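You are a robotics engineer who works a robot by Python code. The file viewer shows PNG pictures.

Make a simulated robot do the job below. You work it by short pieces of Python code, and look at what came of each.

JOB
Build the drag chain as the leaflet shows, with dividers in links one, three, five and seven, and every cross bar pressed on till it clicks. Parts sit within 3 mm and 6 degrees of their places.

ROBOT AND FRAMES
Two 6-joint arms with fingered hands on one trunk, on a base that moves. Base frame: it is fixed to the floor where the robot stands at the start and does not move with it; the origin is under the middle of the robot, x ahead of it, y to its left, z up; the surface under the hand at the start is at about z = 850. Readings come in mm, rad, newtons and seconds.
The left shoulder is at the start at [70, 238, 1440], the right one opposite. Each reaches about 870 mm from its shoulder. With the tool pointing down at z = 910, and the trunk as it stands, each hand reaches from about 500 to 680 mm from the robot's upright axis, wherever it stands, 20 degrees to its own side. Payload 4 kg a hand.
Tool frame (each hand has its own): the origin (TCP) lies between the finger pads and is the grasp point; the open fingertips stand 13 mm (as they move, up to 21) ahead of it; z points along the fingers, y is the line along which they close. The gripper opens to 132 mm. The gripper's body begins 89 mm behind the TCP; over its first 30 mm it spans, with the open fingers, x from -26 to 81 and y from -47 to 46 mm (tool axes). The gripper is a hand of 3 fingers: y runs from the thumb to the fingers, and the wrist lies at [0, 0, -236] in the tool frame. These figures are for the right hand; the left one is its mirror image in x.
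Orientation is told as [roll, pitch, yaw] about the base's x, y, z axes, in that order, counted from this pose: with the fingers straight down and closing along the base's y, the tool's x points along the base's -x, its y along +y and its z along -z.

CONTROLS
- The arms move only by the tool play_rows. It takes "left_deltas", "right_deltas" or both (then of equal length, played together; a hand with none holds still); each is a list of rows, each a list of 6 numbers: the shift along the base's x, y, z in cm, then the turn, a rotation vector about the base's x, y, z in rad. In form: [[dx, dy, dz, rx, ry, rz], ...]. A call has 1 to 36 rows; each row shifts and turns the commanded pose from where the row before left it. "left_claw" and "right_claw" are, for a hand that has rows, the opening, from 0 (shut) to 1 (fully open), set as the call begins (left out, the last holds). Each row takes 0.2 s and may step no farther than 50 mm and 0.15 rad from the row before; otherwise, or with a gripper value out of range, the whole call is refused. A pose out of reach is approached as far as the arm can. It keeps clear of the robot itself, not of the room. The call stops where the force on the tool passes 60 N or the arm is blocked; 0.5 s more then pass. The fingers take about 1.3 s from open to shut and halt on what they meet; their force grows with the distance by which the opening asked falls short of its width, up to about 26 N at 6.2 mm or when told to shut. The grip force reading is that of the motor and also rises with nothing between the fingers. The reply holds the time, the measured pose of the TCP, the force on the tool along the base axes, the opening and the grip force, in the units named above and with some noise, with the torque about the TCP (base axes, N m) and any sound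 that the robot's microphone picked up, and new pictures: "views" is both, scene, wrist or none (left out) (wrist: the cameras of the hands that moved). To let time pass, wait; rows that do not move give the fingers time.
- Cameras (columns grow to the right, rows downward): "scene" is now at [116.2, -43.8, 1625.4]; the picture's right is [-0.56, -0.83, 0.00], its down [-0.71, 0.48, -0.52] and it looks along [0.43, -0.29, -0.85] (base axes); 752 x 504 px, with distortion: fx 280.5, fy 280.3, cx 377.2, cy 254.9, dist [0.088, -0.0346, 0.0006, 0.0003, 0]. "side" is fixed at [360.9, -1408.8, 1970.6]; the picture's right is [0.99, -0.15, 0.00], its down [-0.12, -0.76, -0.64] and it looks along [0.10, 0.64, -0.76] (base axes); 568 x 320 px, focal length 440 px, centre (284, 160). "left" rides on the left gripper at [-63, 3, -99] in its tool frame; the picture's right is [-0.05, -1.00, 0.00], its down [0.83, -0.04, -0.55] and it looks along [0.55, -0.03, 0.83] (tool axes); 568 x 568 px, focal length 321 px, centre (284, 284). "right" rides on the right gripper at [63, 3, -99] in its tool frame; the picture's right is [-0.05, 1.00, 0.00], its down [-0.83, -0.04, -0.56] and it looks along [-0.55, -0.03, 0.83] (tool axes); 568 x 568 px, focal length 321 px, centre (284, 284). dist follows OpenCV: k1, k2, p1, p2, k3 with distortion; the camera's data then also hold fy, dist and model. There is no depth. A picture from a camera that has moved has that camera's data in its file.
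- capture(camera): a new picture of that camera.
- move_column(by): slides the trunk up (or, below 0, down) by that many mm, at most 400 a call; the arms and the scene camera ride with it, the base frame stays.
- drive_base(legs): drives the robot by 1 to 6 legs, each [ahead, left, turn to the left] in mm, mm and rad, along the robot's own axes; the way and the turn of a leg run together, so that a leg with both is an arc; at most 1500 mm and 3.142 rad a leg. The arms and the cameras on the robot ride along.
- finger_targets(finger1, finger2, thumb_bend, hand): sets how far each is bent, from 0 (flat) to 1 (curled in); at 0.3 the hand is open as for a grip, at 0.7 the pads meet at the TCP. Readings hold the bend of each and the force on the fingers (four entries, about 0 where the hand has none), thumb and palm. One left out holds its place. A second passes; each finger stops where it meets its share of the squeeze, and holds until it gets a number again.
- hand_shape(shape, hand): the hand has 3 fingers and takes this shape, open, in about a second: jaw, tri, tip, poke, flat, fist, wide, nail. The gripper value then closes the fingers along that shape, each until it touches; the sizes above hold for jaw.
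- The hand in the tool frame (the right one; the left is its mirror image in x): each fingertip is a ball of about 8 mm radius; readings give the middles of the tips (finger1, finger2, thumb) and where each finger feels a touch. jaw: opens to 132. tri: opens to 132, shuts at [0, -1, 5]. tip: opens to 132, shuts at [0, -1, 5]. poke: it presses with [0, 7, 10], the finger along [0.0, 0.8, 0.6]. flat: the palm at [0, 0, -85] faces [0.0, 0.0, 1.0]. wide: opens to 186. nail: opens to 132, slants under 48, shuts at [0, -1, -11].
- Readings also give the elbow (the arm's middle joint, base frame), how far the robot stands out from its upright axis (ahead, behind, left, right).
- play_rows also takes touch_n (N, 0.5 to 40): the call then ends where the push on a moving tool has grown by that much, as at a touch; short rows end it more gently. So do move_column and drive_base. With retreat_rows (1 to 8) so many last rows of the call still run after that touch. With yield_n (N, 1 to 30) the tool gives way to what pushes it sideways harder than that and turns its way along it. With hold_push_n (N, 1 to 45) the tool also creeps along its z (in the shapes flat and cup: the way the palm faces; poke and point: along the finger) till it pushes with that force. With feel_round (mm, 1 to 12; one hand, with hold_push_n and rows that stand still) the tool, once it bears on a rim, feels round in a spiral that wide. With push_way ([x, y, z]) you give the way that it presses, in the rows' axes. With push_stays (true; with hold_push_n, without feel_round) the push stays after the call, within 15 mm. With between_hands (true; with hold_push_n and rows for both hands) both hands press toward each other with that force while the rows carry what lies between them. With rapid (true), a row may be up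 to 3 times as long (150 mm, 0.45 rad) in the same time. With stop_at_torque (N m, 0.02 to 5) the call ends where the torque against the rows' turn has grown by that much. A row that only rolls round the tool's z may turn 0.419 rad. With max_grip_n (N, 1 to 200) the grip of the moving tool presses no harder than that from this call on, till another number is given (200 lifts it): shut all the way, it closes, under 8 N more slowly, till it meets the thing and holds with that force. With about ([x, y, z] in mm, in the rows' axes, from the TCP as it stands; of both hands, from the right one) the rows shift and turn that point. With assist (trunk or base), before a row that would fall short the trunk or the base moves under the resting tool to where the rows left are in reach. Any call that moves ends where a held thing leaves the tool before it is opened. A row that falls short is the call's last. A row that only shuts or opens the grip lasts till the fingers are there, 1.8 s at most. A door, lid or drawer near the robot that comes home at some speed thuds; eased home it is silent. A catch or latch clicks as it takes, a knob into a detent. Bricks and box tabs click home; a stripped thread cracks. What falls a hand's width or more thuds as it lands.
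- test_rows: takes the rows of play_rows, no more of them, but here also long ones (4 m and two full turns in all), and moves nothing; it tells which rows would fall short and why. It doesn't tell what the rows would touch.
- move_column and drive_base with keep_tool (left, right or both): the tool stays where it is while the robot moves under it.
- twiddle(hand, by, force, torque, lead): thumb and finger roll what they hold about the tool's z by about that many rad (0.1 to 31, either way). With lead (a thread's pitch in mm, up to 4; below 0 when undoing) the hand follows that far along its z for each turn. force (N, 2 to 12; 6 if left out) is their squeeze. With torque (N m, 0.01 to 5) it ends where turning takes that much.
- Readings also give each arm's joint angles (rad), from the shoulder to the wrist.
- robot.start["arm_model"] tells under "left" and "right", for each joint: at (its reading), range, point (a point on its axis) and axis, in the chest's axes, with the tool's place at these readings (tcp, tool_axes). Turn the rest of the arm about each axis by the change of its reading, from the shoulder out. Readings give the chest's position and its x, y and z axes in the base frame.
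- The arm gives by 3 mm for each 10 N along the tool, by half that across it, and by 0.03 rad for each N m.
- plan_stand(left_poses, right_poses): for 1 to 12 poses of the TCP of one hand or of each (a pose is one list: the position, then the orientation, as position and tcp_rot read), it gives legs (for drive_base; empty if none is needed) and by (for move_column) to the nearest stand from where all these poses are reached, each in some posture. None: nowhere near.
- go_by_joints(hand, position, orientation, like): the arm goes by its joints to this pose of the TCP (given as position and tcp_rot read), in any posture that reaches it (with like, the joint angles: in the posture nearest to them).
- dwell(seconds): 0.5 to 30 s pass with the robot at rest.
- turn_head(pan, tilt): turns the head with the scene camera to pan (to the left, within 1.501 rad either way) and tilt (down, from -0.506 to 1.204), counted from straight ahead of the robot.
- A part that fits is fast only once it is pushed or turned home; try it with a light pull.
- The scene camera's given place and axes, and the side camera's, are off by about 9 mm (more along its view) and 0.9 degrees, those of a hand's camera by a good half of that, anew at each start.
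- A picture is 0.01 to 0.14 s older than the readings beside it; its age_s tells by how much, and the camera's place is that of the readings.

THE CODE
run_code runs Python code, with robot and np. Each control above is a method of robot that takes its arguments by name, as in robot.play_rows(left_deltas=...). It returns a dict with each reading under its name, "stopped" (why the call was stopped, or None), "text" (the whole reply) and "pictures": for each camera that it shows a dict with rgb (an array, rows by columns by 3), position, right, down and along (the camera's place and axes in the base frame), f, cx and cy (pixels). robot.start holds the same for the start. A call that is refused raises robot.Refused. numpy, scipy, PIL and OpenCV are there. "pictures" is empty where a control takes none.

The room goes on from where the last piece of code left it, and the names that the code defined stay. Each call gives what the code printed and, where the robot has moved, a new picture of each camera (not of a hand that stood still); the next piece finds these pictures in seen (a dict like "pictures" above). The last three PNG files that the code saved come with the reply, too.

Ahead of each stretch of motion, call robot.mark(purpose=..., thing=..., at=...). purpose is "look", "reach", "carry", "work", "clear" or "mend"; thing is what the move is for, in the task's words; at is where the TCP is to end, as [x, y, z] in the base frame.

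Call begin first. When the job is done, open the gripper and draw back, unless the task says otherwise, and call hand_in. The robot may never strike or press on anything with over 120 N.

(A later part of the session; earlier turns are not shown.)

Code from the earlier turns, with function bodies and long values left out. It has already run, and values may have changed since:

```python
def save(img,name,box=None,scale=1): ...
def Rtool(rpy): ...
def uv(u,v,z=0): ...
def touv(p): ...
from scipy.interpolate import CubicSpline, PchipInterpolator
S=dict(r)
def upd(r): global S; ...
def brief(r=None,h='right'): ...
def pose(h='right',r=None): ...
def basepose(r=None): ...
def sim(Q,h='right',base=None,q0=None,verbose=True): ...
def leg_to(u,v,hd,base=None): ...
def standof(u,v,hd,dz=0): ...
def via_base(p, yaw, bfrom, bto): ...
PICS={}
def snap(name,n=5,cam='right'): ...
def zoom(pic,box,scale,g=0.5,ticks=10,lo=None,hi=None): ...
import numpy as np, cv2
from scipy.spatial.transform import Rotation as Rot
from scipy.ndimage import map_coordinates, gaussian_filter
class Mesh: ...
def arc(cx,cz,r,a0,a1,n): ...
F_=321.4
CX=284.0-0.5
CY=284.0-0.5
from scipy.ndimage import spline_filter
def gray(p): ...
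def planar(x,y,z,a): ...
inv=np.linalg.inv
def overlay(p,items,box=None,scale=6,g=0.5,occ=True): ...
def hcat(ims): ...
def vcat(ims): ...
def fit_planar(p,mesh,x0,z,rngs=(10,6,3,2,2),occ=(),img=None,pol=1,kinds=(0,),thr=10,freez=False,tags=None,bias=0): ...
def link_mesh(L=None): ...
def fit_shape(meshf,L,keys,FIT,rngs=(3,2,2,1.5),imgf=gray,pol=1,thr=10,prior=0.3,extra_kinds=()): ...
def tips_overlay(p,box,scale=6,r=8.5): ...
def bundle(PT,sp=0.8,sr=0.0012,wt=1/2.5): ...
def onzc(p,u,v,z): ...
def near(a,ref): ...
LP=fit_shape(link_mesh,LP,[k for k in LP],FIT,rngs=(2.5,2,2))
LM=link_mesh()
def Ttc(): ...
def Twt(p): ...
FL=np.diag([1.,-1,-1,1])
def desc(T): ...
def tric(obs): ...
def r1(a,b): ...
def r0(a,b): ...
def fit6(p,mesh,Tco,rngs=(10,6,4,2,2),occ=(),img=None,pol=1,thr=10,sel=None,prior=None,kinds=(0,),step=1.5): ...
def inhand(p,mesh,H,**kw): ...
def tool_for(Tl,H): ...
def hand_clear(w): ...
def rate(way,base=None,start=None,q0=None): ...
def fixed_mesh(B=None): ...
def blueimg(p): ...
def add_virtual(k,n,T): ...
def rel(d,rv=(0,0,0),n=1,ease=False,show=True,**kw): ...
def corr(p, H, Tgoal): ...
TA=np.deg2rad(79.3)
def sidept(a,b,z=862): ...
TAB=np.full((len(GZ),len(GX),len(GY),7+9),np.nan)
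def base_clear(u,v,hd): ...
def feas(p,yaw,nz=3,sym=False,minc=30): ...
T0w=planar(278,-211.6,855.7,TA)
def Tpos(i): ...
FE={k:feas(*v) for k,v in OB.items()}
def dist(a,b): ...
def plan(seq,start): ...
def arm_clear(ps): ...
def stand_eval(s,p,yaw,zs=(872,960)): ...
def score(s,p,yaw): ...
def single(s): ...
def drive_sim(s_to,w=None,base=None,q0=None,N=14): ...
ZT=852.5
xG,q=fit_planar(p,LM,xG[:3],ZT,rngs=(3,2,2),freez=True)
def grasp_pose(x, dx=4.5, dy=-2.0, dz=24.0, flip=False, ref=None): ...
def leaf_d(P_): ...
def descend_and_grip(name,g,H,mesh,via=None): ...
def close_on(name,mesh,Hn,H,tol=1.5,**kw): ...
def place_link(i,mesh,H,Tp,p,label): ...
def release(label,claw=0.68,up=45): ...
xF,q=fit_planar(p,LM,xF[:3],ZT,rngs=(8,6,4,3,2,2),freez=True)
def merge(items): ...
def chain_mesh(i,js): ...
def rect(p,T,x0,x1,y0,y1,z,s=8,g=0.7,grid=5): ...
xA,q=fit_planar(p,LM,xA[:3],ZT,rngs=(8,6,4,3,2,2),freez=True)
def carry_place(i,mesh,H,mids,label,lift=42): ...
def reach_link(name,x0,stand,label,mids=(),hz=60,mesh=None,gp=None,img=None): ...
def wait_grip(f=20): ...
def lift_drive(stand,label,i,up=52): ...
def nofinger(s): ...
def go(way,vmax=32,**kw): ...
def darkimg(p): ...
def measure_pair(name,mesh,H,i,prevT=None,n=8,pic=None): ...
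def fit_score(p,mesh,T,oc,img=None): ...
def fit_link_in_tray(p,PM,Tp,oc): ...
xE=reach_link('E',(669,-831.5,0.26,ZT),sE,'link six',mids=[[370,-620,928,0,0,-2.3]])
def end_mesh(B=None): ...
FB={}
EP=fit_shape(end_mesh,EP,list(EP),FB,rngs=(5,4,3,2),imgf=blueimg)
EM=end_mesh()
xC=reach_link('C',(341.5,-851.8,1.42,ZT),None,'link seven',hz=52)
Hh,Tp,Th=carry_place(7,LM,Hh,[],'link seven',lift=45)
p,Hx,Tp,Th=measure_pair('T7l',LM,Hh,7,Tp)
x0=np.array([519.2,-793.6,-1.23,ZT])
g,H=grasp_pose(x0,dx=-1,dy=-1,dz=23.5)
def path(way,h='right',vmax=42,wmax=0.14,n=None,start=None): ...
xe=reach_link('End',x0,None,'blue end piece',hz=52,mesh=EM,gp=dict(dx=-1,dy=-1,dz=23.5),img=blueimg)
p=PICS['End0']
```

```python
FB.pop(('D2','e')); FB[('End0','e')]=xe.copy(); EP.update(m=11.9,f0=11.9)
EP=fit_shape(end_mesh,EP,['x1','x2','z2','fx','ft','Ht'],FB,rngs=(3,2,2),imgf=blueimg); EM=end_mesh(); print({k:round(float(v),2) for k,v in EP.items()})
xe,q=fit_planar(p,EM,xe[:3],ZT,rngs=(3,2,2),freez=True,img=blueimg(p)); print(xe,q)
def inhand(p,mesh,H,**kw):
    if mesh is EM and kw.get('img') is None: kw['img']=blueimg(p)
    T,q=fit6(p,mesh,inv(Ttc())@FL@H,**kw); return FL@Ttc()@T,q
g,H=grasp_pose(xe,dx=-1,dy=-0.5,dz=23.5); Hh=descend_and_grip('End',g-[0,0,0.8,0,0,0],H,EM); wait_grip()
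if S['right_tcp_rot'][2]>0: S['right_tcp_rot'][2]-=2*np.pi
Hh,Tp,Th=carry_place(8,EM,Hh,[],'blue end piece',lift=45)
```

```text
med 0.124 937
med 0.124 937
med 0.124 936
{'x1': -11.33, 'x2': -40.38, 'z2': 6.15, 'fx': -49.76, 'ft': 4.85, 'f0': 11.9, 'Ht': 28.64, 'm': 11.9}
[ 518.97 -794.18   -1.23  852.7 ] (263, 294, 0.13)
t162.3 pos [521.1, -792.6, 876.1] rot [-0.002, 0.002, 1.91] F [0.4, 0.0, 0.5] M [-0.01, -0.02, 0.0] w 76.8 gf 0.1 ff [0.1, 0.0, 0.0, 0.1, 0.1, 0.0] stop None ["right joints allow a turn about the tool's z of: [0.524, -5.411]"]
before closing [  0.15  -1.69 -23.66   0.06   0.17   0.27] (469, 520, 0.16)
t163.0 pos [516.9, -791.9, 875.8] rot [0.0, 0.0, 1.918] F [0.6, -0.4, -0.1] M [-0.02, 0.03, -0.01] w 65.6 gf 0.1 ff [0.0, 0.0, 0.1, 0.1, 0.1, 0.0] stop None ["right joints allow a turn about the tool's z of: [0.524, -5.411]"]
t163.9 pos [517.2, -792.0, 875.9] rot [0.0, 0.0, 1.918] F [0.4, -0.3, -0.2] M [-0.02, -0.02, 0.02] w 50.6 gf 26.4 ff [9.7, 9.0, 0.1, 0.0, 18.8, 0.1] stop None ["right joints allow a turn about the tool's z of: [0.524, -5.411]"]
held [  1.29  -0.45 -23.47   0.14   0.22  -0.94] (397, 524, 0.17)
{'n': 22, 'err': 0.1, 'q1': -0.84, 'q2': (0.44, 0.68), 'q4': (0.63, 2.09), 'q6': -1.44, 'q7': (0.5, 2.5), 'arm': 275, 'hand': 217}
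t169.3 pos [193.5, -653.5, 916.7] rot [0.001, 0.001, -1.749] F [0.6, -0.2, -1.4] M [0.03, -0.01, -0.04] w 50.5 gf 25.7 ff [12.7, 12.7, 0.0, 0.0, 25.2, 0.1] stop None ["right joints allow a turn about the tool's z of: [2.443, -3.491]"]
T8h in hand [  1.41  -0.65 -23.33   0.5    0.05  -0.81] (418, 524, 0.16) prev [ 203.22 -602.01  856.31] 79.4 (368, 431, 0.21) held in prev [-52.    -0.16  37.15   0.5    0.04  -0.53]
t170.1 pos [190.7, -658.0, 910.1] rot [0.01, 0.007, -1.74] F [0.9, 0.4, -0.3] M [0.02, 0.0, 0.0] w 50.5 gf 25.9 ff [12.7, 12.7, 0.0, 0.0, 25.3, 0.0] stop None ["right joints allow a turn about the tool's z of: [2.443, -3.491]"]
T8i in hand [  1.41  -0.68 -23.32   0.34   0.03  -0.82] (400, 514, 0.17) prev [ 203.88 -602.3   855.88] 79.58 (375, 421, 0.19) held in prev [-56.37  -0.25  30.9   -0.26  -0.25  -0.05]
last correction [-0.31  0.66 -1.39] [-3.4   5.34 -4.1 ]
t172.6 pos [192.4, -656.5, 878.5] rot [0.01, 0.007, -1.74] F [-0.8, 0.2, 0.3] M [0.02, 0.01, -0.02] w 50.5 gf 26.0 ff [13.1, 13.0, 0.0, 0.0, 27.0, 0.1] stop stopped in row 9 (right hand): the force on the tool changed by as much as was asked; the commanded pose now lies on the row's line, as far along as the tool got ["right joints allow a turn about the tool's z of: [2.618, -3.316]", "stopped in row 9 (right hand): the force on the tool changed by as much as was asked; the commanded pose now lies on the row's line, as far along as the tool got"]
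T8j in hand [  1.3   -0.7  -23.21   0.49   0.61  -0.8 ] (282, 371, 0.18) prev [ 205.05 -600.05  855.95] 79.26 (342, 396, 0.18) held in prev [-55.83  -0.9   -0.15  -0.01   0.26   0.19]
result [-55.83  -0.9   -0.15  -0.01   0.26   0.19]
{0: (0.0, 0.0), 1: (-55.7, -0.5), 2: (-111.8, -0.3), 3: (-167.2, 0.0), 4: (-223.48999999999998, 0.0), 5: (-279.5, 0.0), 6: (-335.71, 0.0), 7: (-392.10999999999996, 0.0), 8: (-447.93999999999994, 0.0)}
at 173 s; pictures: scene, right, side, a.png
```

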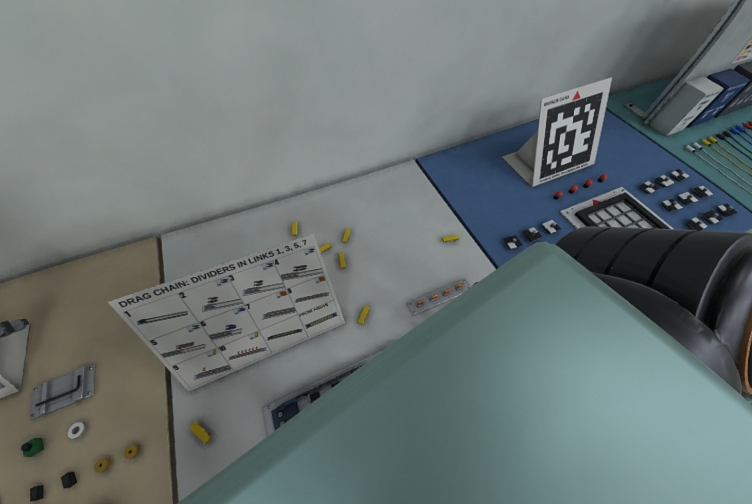

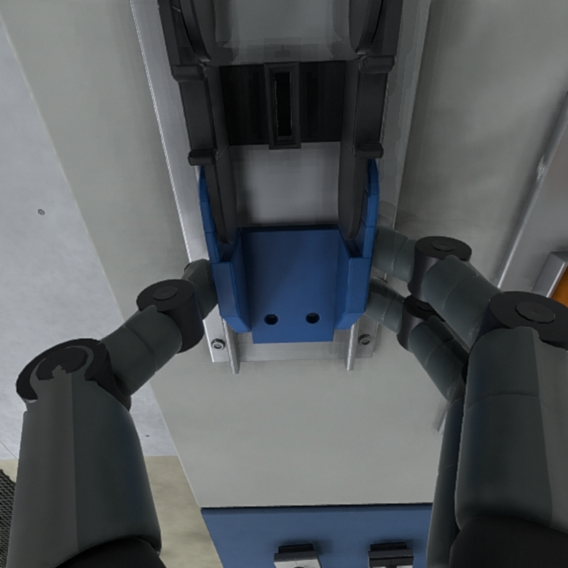

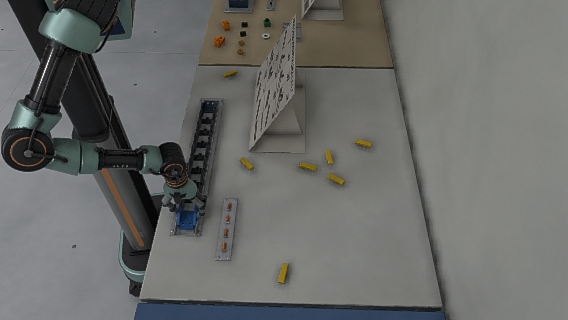

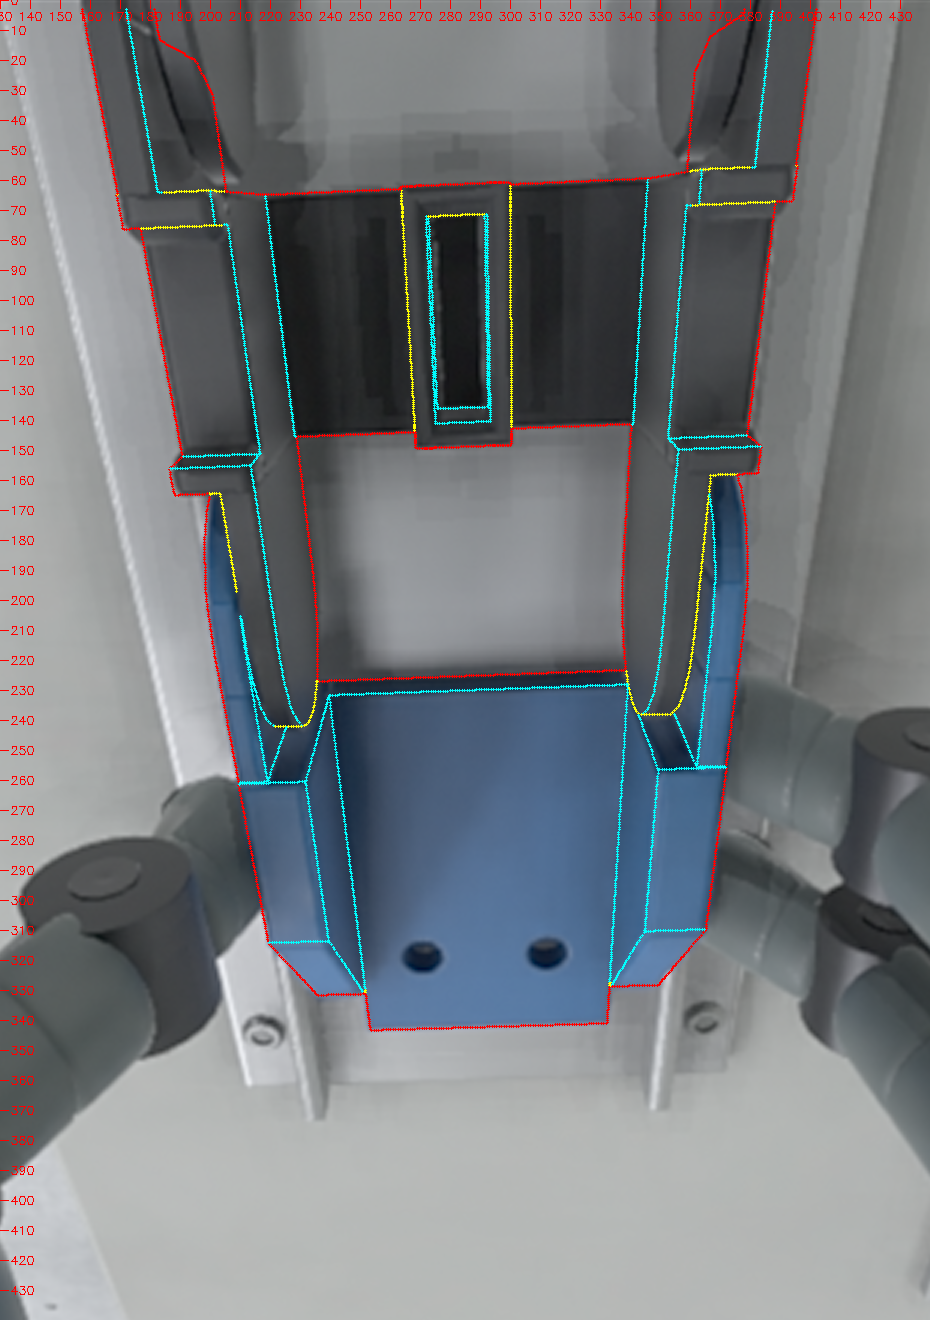

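```python
def link_mesh2(L):
    M=Mesh(); c=L['zc'];m=L['m']; hp=L['hp']; h=L['hs']
    for s in (1,-1):
        M.prism([(-m,L['bp']),(-m,L['Hp'])]+[(-L['ap']+x*L['Rp'],c+z*((L['Hp']-c) if z>0 else c-L['bp'])) for x,z in arc(0,0,1,90,270,13)],s*L['Wi'],s*L['Wio'],tag='pinplate')
        M.box(-m,m,s*L['Wi'],s*L['Wo'],0,L['Hs'],tag='mid')
        M.box(-m,-m+L['lw'],s*L['Wi'],s*L['Wo'],L['Hs'],L['Hl'],tag='lug')
        M.box(m-L['lw'],m,s*L['Wi'],s*L['Wo'],L['Hs'],L['Hl'],tag='lug')
        y0,y1=s*L['Woi'],s*L['Wo']; Ht=L['Hh']
        M.prism([(m,0),(h-L['sm'],0),(h-L['sw'],L['smz']),(h-L['sw'],Ht),(m,Ht)],y0,y1,tag='hookplate')
        A=[(L['ah']+x*L['Rh'],c+z*((Ht-c) if z>0 else c)) for x,z in arc(0,0,1,90,-60,11)]
        M.prism([(h-L['sw'],L['stop']),(h+L['sw'],L['stop']),(h+L['sw'],Ht-0.8),(h,Ht),(h-L['sw'],Ht)],y0,y1,tag='hook')
        M.prism([(h+L['sw'],Ht-0.8)]+A[2:-1]+[(h+L['sm']+0.6,L['tipz']),(h+L['sw'],L['smz'])],y0,y1,tag='hook')
        M.prism(arc(-hp,c,L['pr'],0,345,24),s*L['Wio'],s*L['pw'],tag='pin')
        M.box(-L['sx'],L['sx'],s*(L['sy']-2.3),s*L['sy'],L['fl'],L['sh'],tag='socket')
        M.box(s*(L['sx']-2.5),s*L['sx'],-L['sy'],L['sy'],L['fl'],L['sh'],tag='socket')
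    M.box(-m,m,-L['Wi'],L['Wi'],0,L['fl'],tag='floor')
    return M.done()
F2={}
for k,n,x0_ in [('B0','B',(530,-651,2.57)),('B0','E',(669,-831.5,.26)),('B0','D',(745.8,-700.9,.21)),('R2','C',(341.5,-852,1.42)),('R0','A',(414.6,-620.6,-1.9)),('B1','B',(531,-650.5,2.57)),('G_a','E',(669,-831.5,.26)),('G_a','A',(414.6,-620.6,-1.9)),('G0','G',xG[:3]),('G1','G',xG[:3]),('F0','F',xF[:3]),('F1','F',xF[:3]),('A0','A',xA[:3]),('C0','C',xC[:3]),('E0','E',xE[:3])]:
    x,q=fit_planar(PICS[k],LM,x0_,ZT,rngs=(8,6,4,3,2,2),freez=True); print(k,n,x,q)
    if q[2]<0.25: F2[(k,n)]=x
L2=dict(LP,hp=28,hs=28,ap=28,ah=28)
L2=fit_shape(link_mesh2,L2,['hp','hs','ap','ah','Rp','Rh','sw','sm','pr','pw','zc','smz','tipz','stop','m'],F2,rngs=(2,1.5),prior=0.1)
print({k:round(float(v),2) for k,v in L2.items()})
p=PICS['T8j']
save(hcat([rect(p,Th,-80,-20,-50,50,0,s=7),rect(PICS['R0'],T0w,20,80,-50,50,0,s=7) if 'f32' in PICS['R0'] else 0]),'a.png')
```

```text
B0 B [ 529.73 -651.21    2.57  853.38] (242, 296, 0.15)
B0 E [ 669.62 -831.53    0.26  853.67] (154, 162, 0.11)
B0 D [ 746.05 -700.77    0.21  852.79] (167, 167, 0.15)
R2 C [ 341.89 -852.02    1.42  852.68] (175, 181, 0.16)
R0 A [ 414.75 -620.55   -1.89  852.81] (165, 173, 0.13)
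B1 B [ 531.55 -650.63    2.57  852.63] (431, 463, 0.16)
G_a E [ 670.08 -830.62    0.26  852.18] (147, 156, 0.13)
G_a A [ 414.61 -619.96   -1.9   852.44] (233, 321, 0.15)
G0 G [ 772.97 -160.83    2.77  852.96] (264, 316, 0.14)
G1 G [ 774.3  -160.08    2.77  851.49] (402, 462, 0.15)
F0 F [ 795.39 -331.68   -1.06  852.73] (242, 304, 0.15)
F1 F [ 794.67 -330.39   -1.07  852.22] (411, 488, 0.19)
A0 A [ 413.74 -618.99   -1.9   852.31] (308, 340, 0.14)
C0 C [ 342.37 -851.64    1.42  852.38] (314, 358, 0.14)
E0 E [ 670.15 -830.62    0.26  853.59] (299, 345, 0.15)
med 0.148 6800
med 0.148 6778
{'P': 55.91, 'Hp': 28.54, 'Hs': 23.51, 'Hl': 28.77, 'Hh': 28.37, 'Wo': 27.79, 'Woi': 24.48, 'Wio': 23.43, 'Wi': 20.08, 'm': 11.87, 'lw': 2.41, 'sw': 5.26, 'sm': 7.4, 'stop': 19.07, 'smz': 5.45, 'pr': 3.67, 'pw': 27.36, 'fl': 1.75, 'sx': 11.94, 'sy': 5.3, 'sh': 11.08, 'Rp': 14.4, 'Rh': 14.93, 'tipz': 2.69, 'zc': 14.07, 'bp': 0.38, 'hp': 27.98, 'hs': 27.94, 'ap': 28.05, 'ah': 27.49}
at 173 s; pictures: a.png
```

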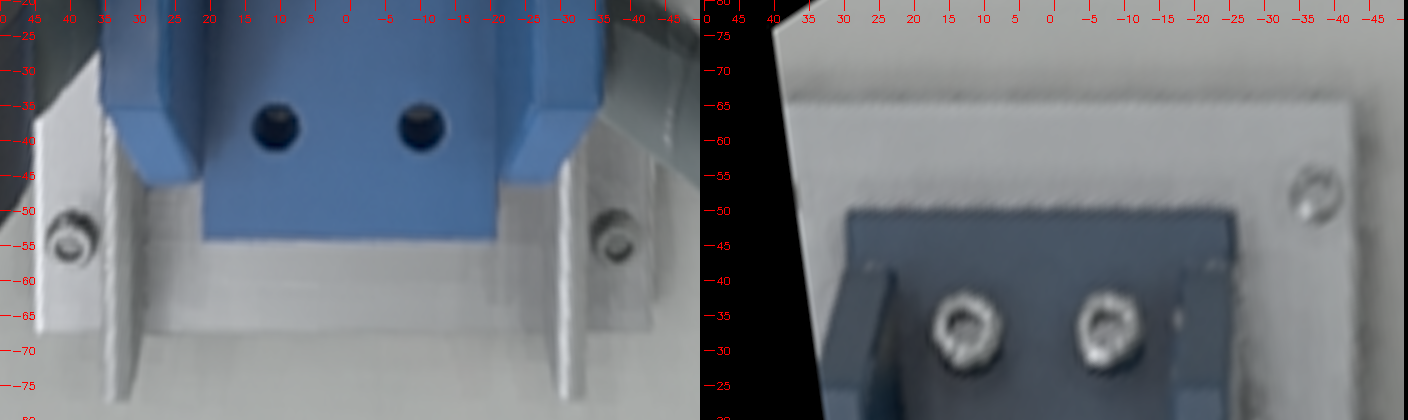

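```python
release('blue end piece',claw=0.6)
p,Hx,Tp,Th=measure_pair('T8l',EM,Hh,8,Tp)
def ontool(u,v,x):
    T=Ttc(); d=T[:3,:3]@np.array([(u-CX)/F_,(v-CY)/F_,1]); return T[:3,3]+d*(x-T[0,3])/d[0]
print('open 90 thumb',[ontool(*q,9) for q in [(116,296),(87,308),(146,288),(28,378)]])
print('held 50 thumb',[ontool(*q,9) for q in [(157,293),(128,300),(188,290),(50,362)]])
print('shut 9 thumb',[ontool(*q,9) for q in [(215,287),(189,293),(244,287),(113,343)]])
print('shut 9 finger',[ontool(*q,21) for q in [(374,245),(349,246),(400,248),(464,303)]])
save(zoom(PICS['drop'],(60,200,540,450),3,0.7),'a.png')
save(hcat([zoom(PICS['A1'],(430,0,568,230),4,0.7),zoom(PICS['D1'],(150,290,300,510),4,0.7)]),'b.png')
```

```text
t173.8 pos [192.1, -656.6, 878.0] rot [0.01, 0.007, -1.74] F [0.0, 1.0, 0.7] M [0.02, 0.0, 0.01] w 77.1 gf 0.0 ff [0.0, 0.0, 0.0, 0.0, 0.0, 0.0] stop None ["right joints allow a turn about the tool's z of: [2.618, -3.316]"]
T8l in hand [  1.55  -0.91 -22.71   0.62   0.52  -0.91] (359, 384, 0.13) prev [ 205.01 -600.02  855.92] 79.21 (346, 414, 0.18) held in prev [-55.81  -0.9   -0.11   0.06   0.16   0.16]
open 90 thumb [array([  9.  , -55.83, -17.19]), array([  9.  , -62.37, -23.06]), array([  9.  , -47.39, -13.21]), array([  9.  , -62.67, -50.11])]
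held 50 thumb [array([  9.  , -42.58, -16.39]), array([  9.  , -50.83, -19.66]), array([  9.  , -32.63, -15.37]), array([  9.  , -60.34, -45.15])]
shut 9 thumb [array([  9.  , -23.94, -14.24]), array([  9.  , -31.86, -17.1 ]), array([  9.  , -14.27, -14.91]), array([  9.  , -46.86, -39.03])]
shut 9 finger [array([ 21.  ,  27.07, -12.43]), array([ 21.  ,  19.45, -12.37]), array([ 21.  ,  34.2 , -15.06]), array([ 21.  ,  40.67, -42.5 ])]
at 174 s; pictures: scene, right, side, a.png, b.png
```

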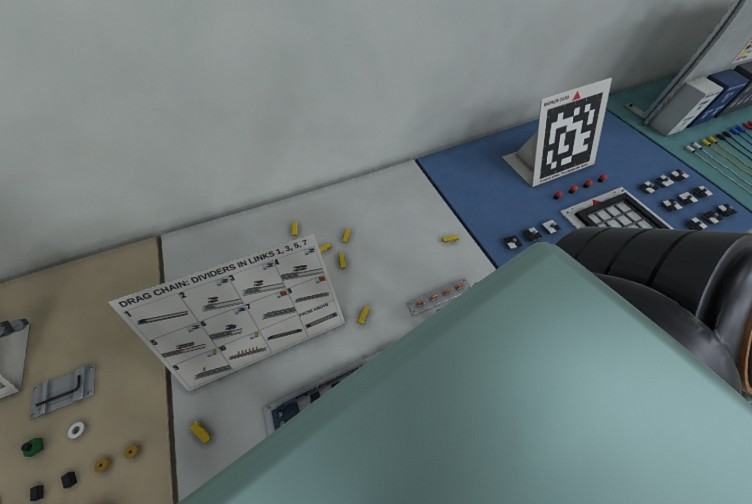

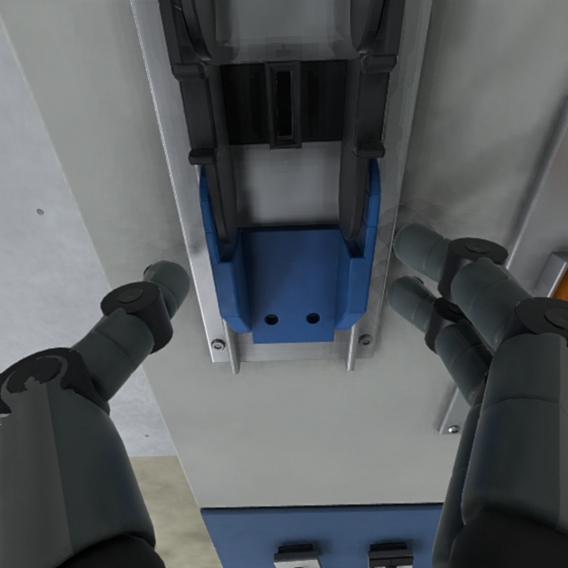

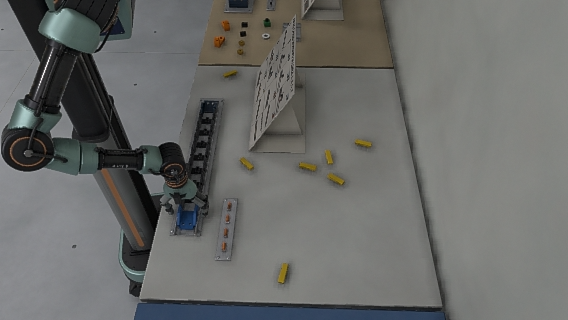

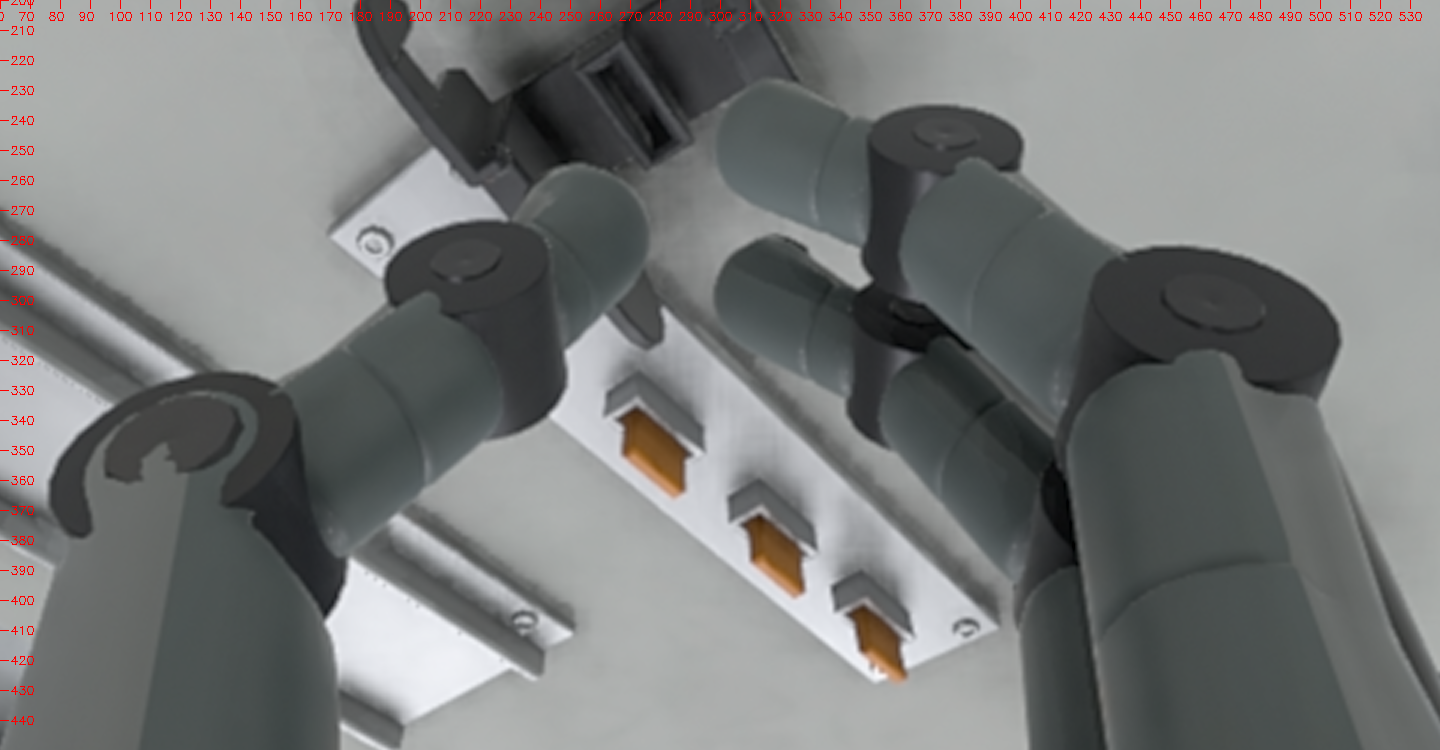

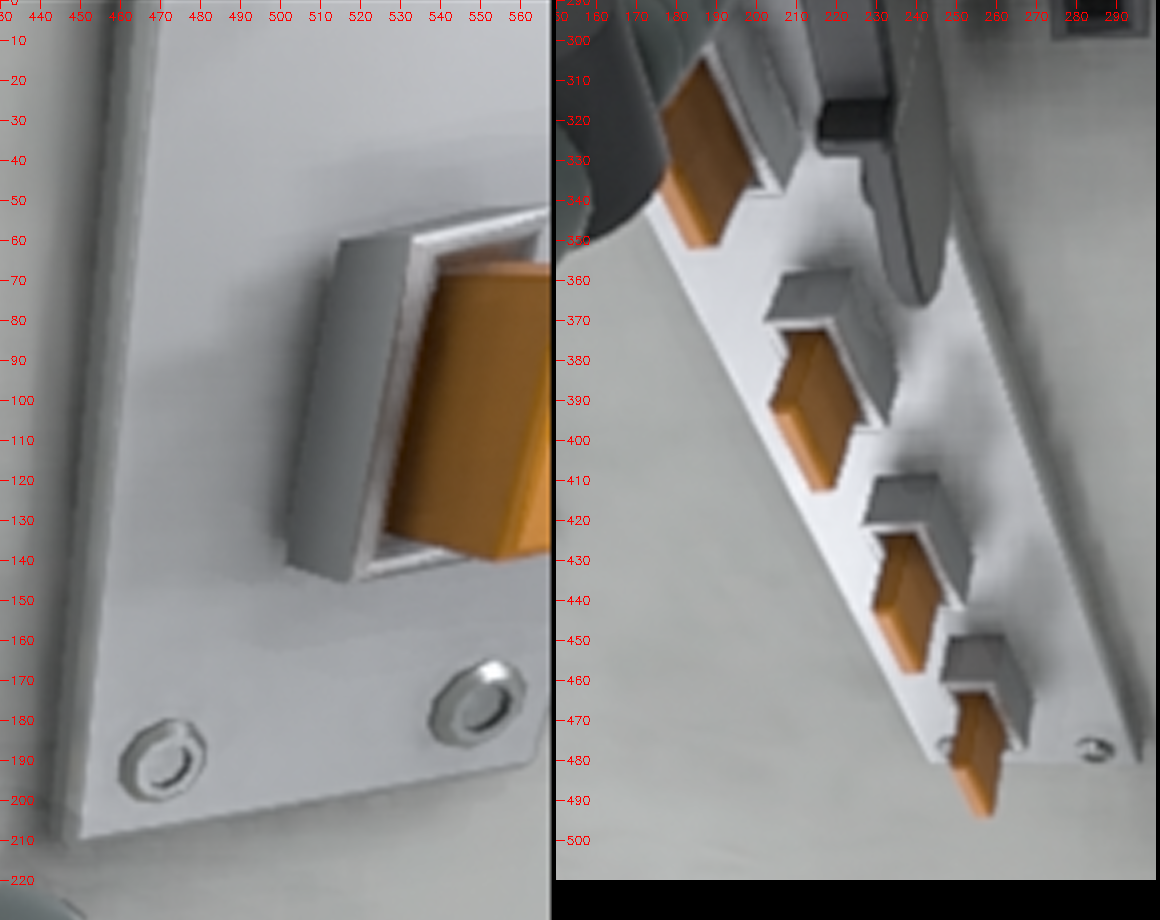

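```python
def orange(p):
    if 'or' not in p:
        a=p['f32'].astype(float); v=(a[...,0]-a[...,2])/(a[...,0]+a[...,2]+20)*300
        p['or']=spline_filter(gaussian_filter(-v,0.5),3)
    return p['or']
DP=dict(l=8.75,t=2.25,H=20.2)
def div_mesh(D=None):
    D=D or DP; M=Mesh(); M.box(-D['l'],D['l'],-D['t'],D['t'],0,D['H'],tag='div'); return M.done()
def holder_mesh(sh=8,sx=11.9,sy=5.3,w=1.2):
    M=Mesh()
    for s in (1,-1):
        M.box(-sx,sx,s*(sy-w),s*sy,0,sh); M.box(s*(sx-w),s*sx,-sy,sy,0,sh)
    return M.done()
DM=div_mesh();HM=holder_mesh(); ZH=856.3
DV={}
for i in range(4):
    c=uv(423.3-0.6*i,-584-46.7*i); out=[]
    for k in ['R2','D4','drop','D1']:
        if k in('drop','D1') and i==0: continue
        pp=PICS[k]; T=planar(c[0],c[1],ZH,TA)
        x,q=fit_planar(pp,DM,(c[0],c[1],TA),ZH,rngs=(8,6,4,3,2),img=orange(pp),occ=[(HM,T)],thr=15); print(i,k,x,touv(x),q)
        DV[(k,i)]=x
ims=[overlay(PICS[k],[(DM,planar(*x[[0,1,3,2]])),(HM,planar(*x[[0,1,3,2]]))],scale=5,g=0.8) for (k,i),x in DV.items() if k in('R2','D4')]
save(vcat([hcat(ims[0::2]),hcat(ims[1::2])]),'a.png')
```

```text
0 R2 [ 316.17 -648.56    1.4   856.3 ] [ 422.97 -584.55] (19, 19, 0.16)
0 D4 [ 316.19 -648.81    1.33  856.3 ] [ 423.03 -584.78] (23, 23, 0.36)
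1 R2 [ 307.57 -693.8     1.38  856.3 ] [ 422.28 -630.58] (16, 16, 0.07)
1 D4 [ 307.52 -693.88    1.28  856.3 ] [ 422.24 -630.68] (21, 21, 0.37)
1 drop [ 307.46 -693.54    1.26  856.3 ] [ 422.13 -630.35] (20, 20, 0.44)
1 D1 [ 309.13 -694.49    1.28  856.3 ] [ 423.93 -631.  ] (26, 26, 0.26)
2 R2 [ 299.07 -738.92    1.41  856.3 ] [ 421.66 -676.5 ] (15, 15, 0.22)
2 D4 [ 298.95 -739.13    1.26  856.3 ] [ 421.58 -676.72] (19, 19, 0.22)
2 drop [ 298.93 -738.56    1.25  856.3 ] [ 421.46 -676.17] (18, 18, 0.29)
2 D1 [ 300.5  -739.92    1.27  856.3 ] [ 423.24 -677.24] (23, 23, 0.14)
3 R2 [ 290.57 -784.58    1.42  856.3 ] [ 421.13 -722.94] (15, 15, 0.2)
3 D4 [ 289.97 -785.18    1.26  856.3 ] [ 420.65 -723.63] (16, 16, 0.22)
3 drop [ 290.08 -784.07    1.24  856.3 ] [ 420.56 -722.52] (18, 18, 0.26)
3 D1 [ 291.47 -786.13    1.28  856.3 ] [ 422.29 -724.31] (21, 21, 0.19)
at 174 s; pictures: a.png
```

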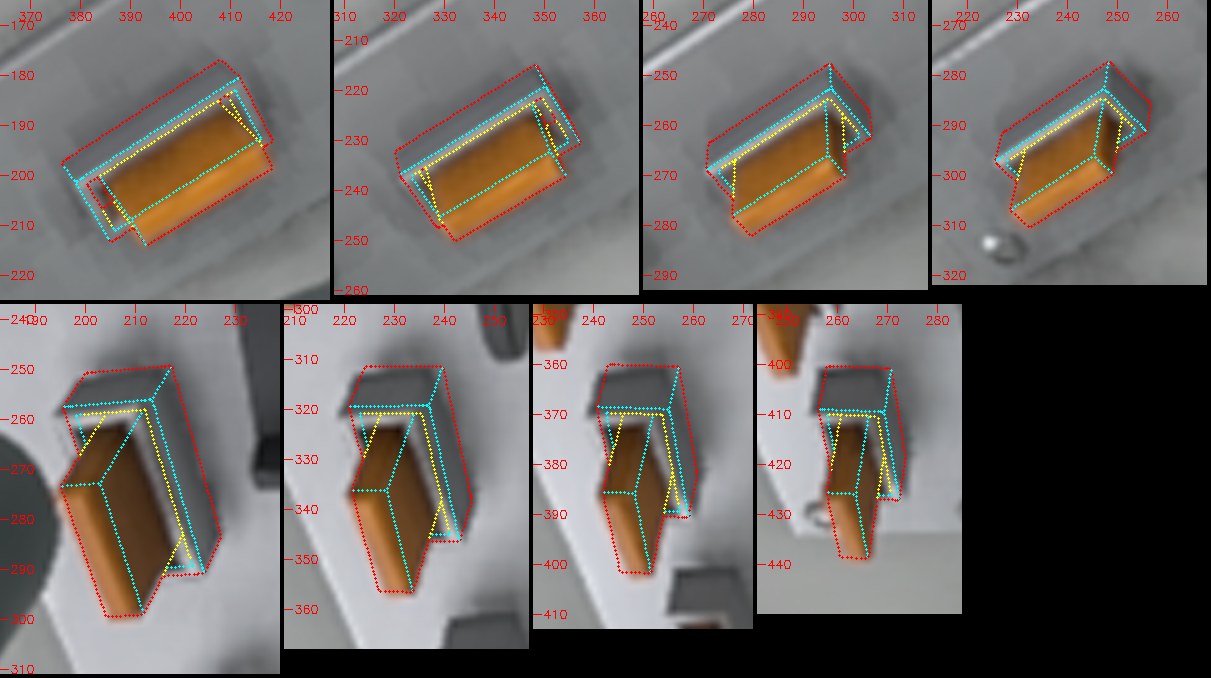

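```python
def yellow(p):
    if 'ye' not in p:
        a=p['f32'].astype(float); v=((a[...,0]+a[...,1])/2-a[...,2])/((a[...,0]+a[...,1])/2+a[...,2]+20)*250
        p['ye']=spline_filter(gaussian_filter(-v,0.5),3)
    return p['ye']
YP=dict(l=27.8,w=8.5,z0=7,z1=14.2,f0=15.5,f1=19,fw=6.5,fb=1.5)
def bar_mesh(B=None):
    B=B or YP; M=Mesh(); M.box(-B['w'],B['w'],-B['l'],B['l'],B['z0'],B['z1'],tag='bar')
    for s in (1,-1): M.prism([(s*B['f0'],B['z0']),(s*B['f1'],B['z0']),(s*B['f1'],3),(s*(B['f0']+B['fb']),0),(s*B['f0'],0)],-B['fw'],B['fw'],'x',tag='foot')
    return M.done()
YM=bar_mesh()
BARS=dict(b1=(383.7,-488,np.arctan2(8.4,13.2)),b2=(579.5,-532,np.arctan2(14,7.4)),b3=(658.4,-505,0.0),b4=(659.6,-598,np.deg2rad(48)),b5=(787.5,-464,np.deg2rad(67)),b6=(442,-888,np.deg2rad(-20)),b7=(373,-3,np.deg2rad(110)))
FY={}
for k,n in [('B0','b2'),('G_a','b4'),('F0','b5'),('F0','b3'),('E3','b6'),('R2','b6'),('E1','b6'),('A1','b1'),('R0','b1'),('R1','b3'),('End0','b2'),('T3h','b7'),('T3j','b7'),('R1','b4')]:
    pp=PICS[k]; x,q=fit_planar(pp,YM,BARS[n],ZT,rngs=(14,12,10,8,6,4,3,2),img=yellow(pp),thr=15); print(k,n,x,q); FY[(k,n)]=x
FY.pop(('T3j','b7'))
YP=fit_shape(bar_mesh,YP,list(YP),FY,rngs=(3,2,2),imgf=yellow,thr=15); YM=bar_mesh(); print({k:round(float(v),2) for k,v in YP.items()})
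ims=[overlay(PICS[k],[(YM,planar(*x[[0,1,3,2]]))],scale=4,g=0.8) for (k,n),x in FY.items()]
save(vcat([hcat(ims[:4]),hcat(ims[4:8]),hcat(ims[8:])]),'a.png')
```

```text
B0 b2 [ 579.46 -533.57    1.14  852.5 ] (98, 135, 0.19)
G_a b4 [ 657.97 -596.85    0.78  852.5 ] (74, 99, 0.26)
F0 b5 [ 787.93 -459.69    1.11  852.5 ] (76, 82, 0.68)
F0 b3 [ 658.97 -503.44   -0.03  852.5 ] (73, 79, 0.39)
E3 b6 [ 444.77 -888.44   -0.4   852.5 ] (120, 154, 0.44)
R2 b6 [ 442.06 -885.86   -0.4   852.5 ] (64, 65, 0.42)
E1 b6 [ 442.01 -887.25   -0.42  852.5 ] (82, 82, 0.24)
A1 b1 [ 383.25 -489.79    0.52  852.5 ] (89, 105, 0.72)
R0 b1 [ 384.88 -488.83    0.56  852.5 ] (39, 39, 0.4)
R1 b3 [ 652.49 -502.39   -0.04  852.5 ] (40, 42, 0.54)
End0 b2 [ 580.15 -534.39    1.13  852.5 ] (68, 80, 0.23)
T3h b7 [367.   -24.68   1.99 852.5 ] (58, 59, 0.47)
T3j b7 [368.66 -17.73   1.91 852.5 ] (30, 32, 0.36)
R1 b4 [ 655.32 -596.43    0.83  852.5 ] (31, 31, 0.83)
med 0.284 1640
med 0.235 1700
med 0.233 1707
{'l': 27.45, 'w': 7.44, 'z0': 5.41, 'z1': 13.0, 'f0': 16.3, 'f1': 19.63, 'fw': 7.51, 'fb': 2.97}
at 174 s; pictures: a.png
```

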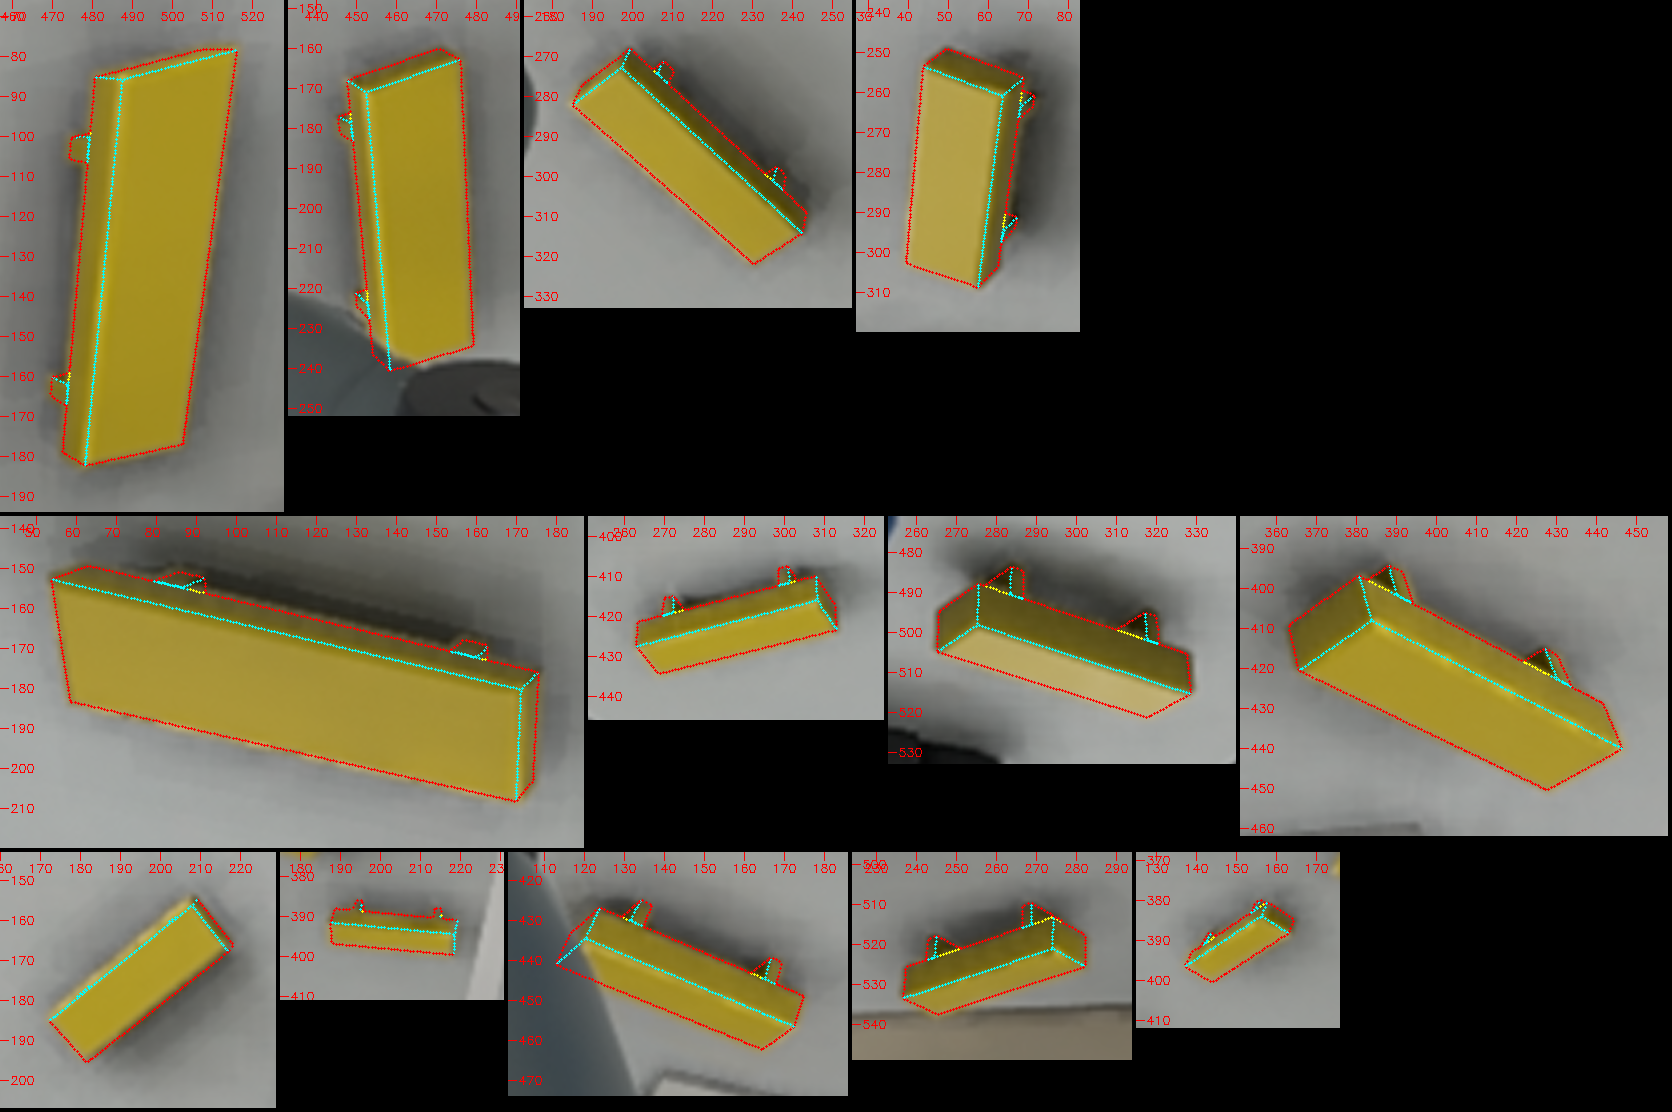

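```python
okz=(TAB[...,1]>np.where(TAB[...,0]<-0.3,-0.06,-0.25))&(TAB[...,1]<1.2)&(TAB[...,3]>0.45)&(TAB[...,3]<2.35)&(TAB[...,0]>-0.9)&(TAB[...,5]>-1.9)
BARS=dict(b1=(384,-489,0.55),b2=(579.7,-534,1.135),b3=(658.5,-503.4,-0.03),b4=(658,-596.8,0.79),b5=(788,-460,1.11),b6=(443,-887.5,-0.41),b7=(369,-18,1.95))
DVP=[uv(423,-584.6),uv(422.3,-630.6),uv(421.6,-676.6),uv(421,-723)]
for k,v in BARS.items(): FE[k]=feas(v[:2],0,2,sym=True)
for i in range(4): FE['d%d'%i]=feas(DVP[i],0,2,sym=True)
for i in range(1,8): FE[i]=feas(Tpos(i),0,2,sym=True)
print({k:int(v[0].sum()) for k,v in FE.items()})
print(plan(['d0',1,'d1',3,'d2',5,'d3',7,'b7',1],(75,-295,10)))
print(plan(['d0',1,'d1',7,'d2',5,'d3',3,'b7',1],(75,-295,10)))
print(plan(['d0',1,'d1',3,'d2',5,'d3',7,'b1',1],(75,-295,10)))
for order in [['b1','b2','b3','b5','b4','b6'],['b1','b5','b3','b2','b4','b6'],['b1','b2','b5','b3','b4','b6']]:
    seq=['b7',1]
    for i,k in enumerate(order): seq+=[k,i+2]
    print(plan(seq,(0,-100,10)))
```

```text
{'A': 923, 'C': 909, 'D': 29, 'E': 87, 'F': 1, 'G': 1, 'blue': 280, 1: 1066, 2: 1088, 3: 1090, 4: 1084, 5: 1097, 6: 1126, 7: 1135, 8: 1222, '3r': 1018, '2r': 1070, 'b1': 1766, 'b2': 774, 'b3': 403, 'b4': 469, 'b5': 39, 'b6': 817, 'b7': 807, 'd0': 1656, 'd1': 1610, 'd2': 1538, 'd3': 1442}
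(583.3880970192804, [('d0', (-120, -240, 30)), (1, (-120, -240, 30)), ('d1', (-120, -240, 30)), (3, (-120, -240, 30)), ('d2', (-120, -240, 30)), (5, (-120, -240, 30)), ('d3', (-120, -240, 30)), (7, (-120, -240, 30)), ('b7', (-140, -220, 40)), (1, (-140, -220, 40))])
(583.3880970192804, [('d0', (-120, -240, 30)), (1, (-120, -240, 30)), ('d1', (-120, -240, 30)), (7, (-120, -240, 30)), ('d2', (-120, -240, 30)), (5, (-120, -240, 30)), ('d3', (-120, -240, 30)), (3, (-140, -220, 40)), ('b7', (-140, -220, 40)), (1, (-140, -220, 40))])
(365.29050141610986, [('d0', (-100, -180, 20)), (1, (-100, -180, 20)), ('d1', (-100, -180, 20)), (3, (-100, -180, 20)), ('d2', (-100, -180, 20)), (5, (-100, -180, 20)), ('d3', (-100, -180, 20)), (7, (-100, -180, 20)), ('b1', (-100, -180, 20)), (1, (-100, -180, 20))])
(1684.683260409768, [('b7', (-60, -360, 60)), (1, (-60, -360, 60)), ('b1', (-60, -360, 60)), (2, (-60, -360, 60)), ('b2', (-60, -360, 60)), (3, (-60, -360, 60)), ('b3', (40, -440, 70)), (4, (40, -440, 70)), ('b5', (120, -440, 70)), (5, (40, -440, 60)), ('b4', (40, -440, 60)), (6, (0, -440, 40)), ('b6', (0, -440, 40)), (7, (0, -440, 40))])
(1628.5293163585252, [('b7', (-60, -280, 50)), (1, (-60, -280, 50)), ('b1', (-60, -280, 50)), (2, (-60, -280, 50)), ('b5', (120, -440, 70)), (3, (20, -560, 80)), ('b3', (20, -560, 80)), (4, (20, -560, 80)), ('b2', (20, -560, 80)), (5, (20, -560, 80)), ('b4', (20, -560, 80)), (6, (-100, -560, 60)), ('b6', (-100, -560, 60)), (7, (-100, -560, 60))])
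(1575.8789770296562, [('b7', (-60, -360, 60)), (1, (-60, -360, 60)), ('b1', (-60, -360, 60)), (2, (-60, -360, 60)), ('b2', (-60, -360, 60)), (3, (-60, -360, 60)), ('b5', (120, -440, 70)), (4, (20, -480, 70)), ('b3', (20, -480, 70)), (5, (20, -480, 70)), ('b4', (20, -480, 70)), (6, (-60, -480, 50)), ('b6', (-60, -480, 50)), (7, (-60, -480, 50))])
at 174 s; pictures: none, as the robot has not moved
```

```python
sV=(-110,-215,26,50); YV=TA-np.pi/2
for nm,pp in [('T1',Tpos(1)),('T7',Tpos(7)),('d0',DVP[0]),('d3',DVP[3])]:
    e=stand_eval(sV,pp,np.rad2deg(YV),(874,925)); print(nm,e[0][0],round(e[0][1],1),e[1][0],round(e[1][1],1))
b=basepose(); w0=np.r_[pose()[0],S['right_tcp_rot']]
w=via_base([DVP[0][0],DVP[0][1],925],YV,b,standof(*sV)); print(w)
way=[np.r_[w0[0],w0[1]-2,w0[2]+42,0,0,w0[5]],w]; print(rate(way)); o=sim(path(way)[1],verbose=False); print(drive_sim(sV,w,q0=o[-1,:7]))
robot.mark(purpose='reach',thing='divider for link one',at=[DVP[0][0],DVP[0][1],877])
go(way,check=True,vmax=40)
r=upd(robot.drive_base(legs=[leg_to(*sV[:3])])); brief()
r=upd(robot.hand_shape(shape='tip',hand='right')); brief(); print(S['right_fingertips'],S['right_bend'])
p=snap('V0',8)
```

```text
T1 [-0.11 -0.15  0.    1.58 -0.15 -1.47 -1.1 ] 0.1 [-0.13 -0.18  0.    1.76 -0.18 -1.63 -1.14] 0.2
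T7 [-0.62  0.84  0.    1.63  0.81 -1.   -1.05] 0.0 [-0.8   1.12  0.    1.81  0.93 -0.9  -0.83] 0.0
d0 [-0.19  0.79  0.    1.19  0.88 -1.13 -1.4 ] 0.0 [-0.31  0.94  0.    1.39  1.   -1.16 -1.26] 0.0
d3 [-0.06  0.89  0.    0.69  1.14 -1.02 -1.89] 0.0 [-0.31  1.05  0.    0.98  1.31 -1.03 -1.7 ] 0.0
[337.71813470982397, -868.2895124141537, 925, 0, 0, -0.4672482395761469]
{'n': 12, 'err': 0.1, 'q1': -0.85, 'q2': (0.53, 0.99), 'q4': (1.38, 2.09), 'q6': -1.16, 'q7': (-1.27, 0.51), 'arm': 331, 'hand': 247}
({'arm': 251, 'hand': 163, 'column': 197, 'legs': 95, 'wall': 428}, array([ 316.19, -648.62,  925.  ,    0.  ,    0.  ,   -0.19]))
t176.7 pos [339.4, -870.0, 925.6] rot [-0.001, -0.005, -0.467] F [0.1, -0.4, -0.3] M [-0.02, -0.04, 0.02] w 77.6 gf 0.0 ff [0.1, 0.0, 0.0, 0.0, 0.0, 0.0] stop None ["right joints allow a turn about the tool's z of: [4.189, -1.745]"]
t178.9 pos [314.0, -650.0, 926.6] rot [-0.002, -0.007, -0.19] F [0.7, -0.4, 0.1] M [-0.03, -0.05, 0.0] w 77.6 gf 0.0 ff [0.0, 0.0, 0.0, 0.0, 0.0, 0.0] stop None []
t179.8 pos [315.6, -649.7, 925.3] rot [0.0, -0.005, -0.19] F [1.1, 0.0, -0.1] M [-0.02, 0.01, 0.03] w 130.2 gf 0.0 ff [0.0, 0.1, 0.1, 0.0, 0.0, 0.0] stop None []
[[12.2, 71.4, 5.2], [-11.9, 72.1, 4.6], [0.4, -75.2, 4.1]] [0.31, 0.31, 0.31]
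at 180 s; pictures: scene, right, left, side
```

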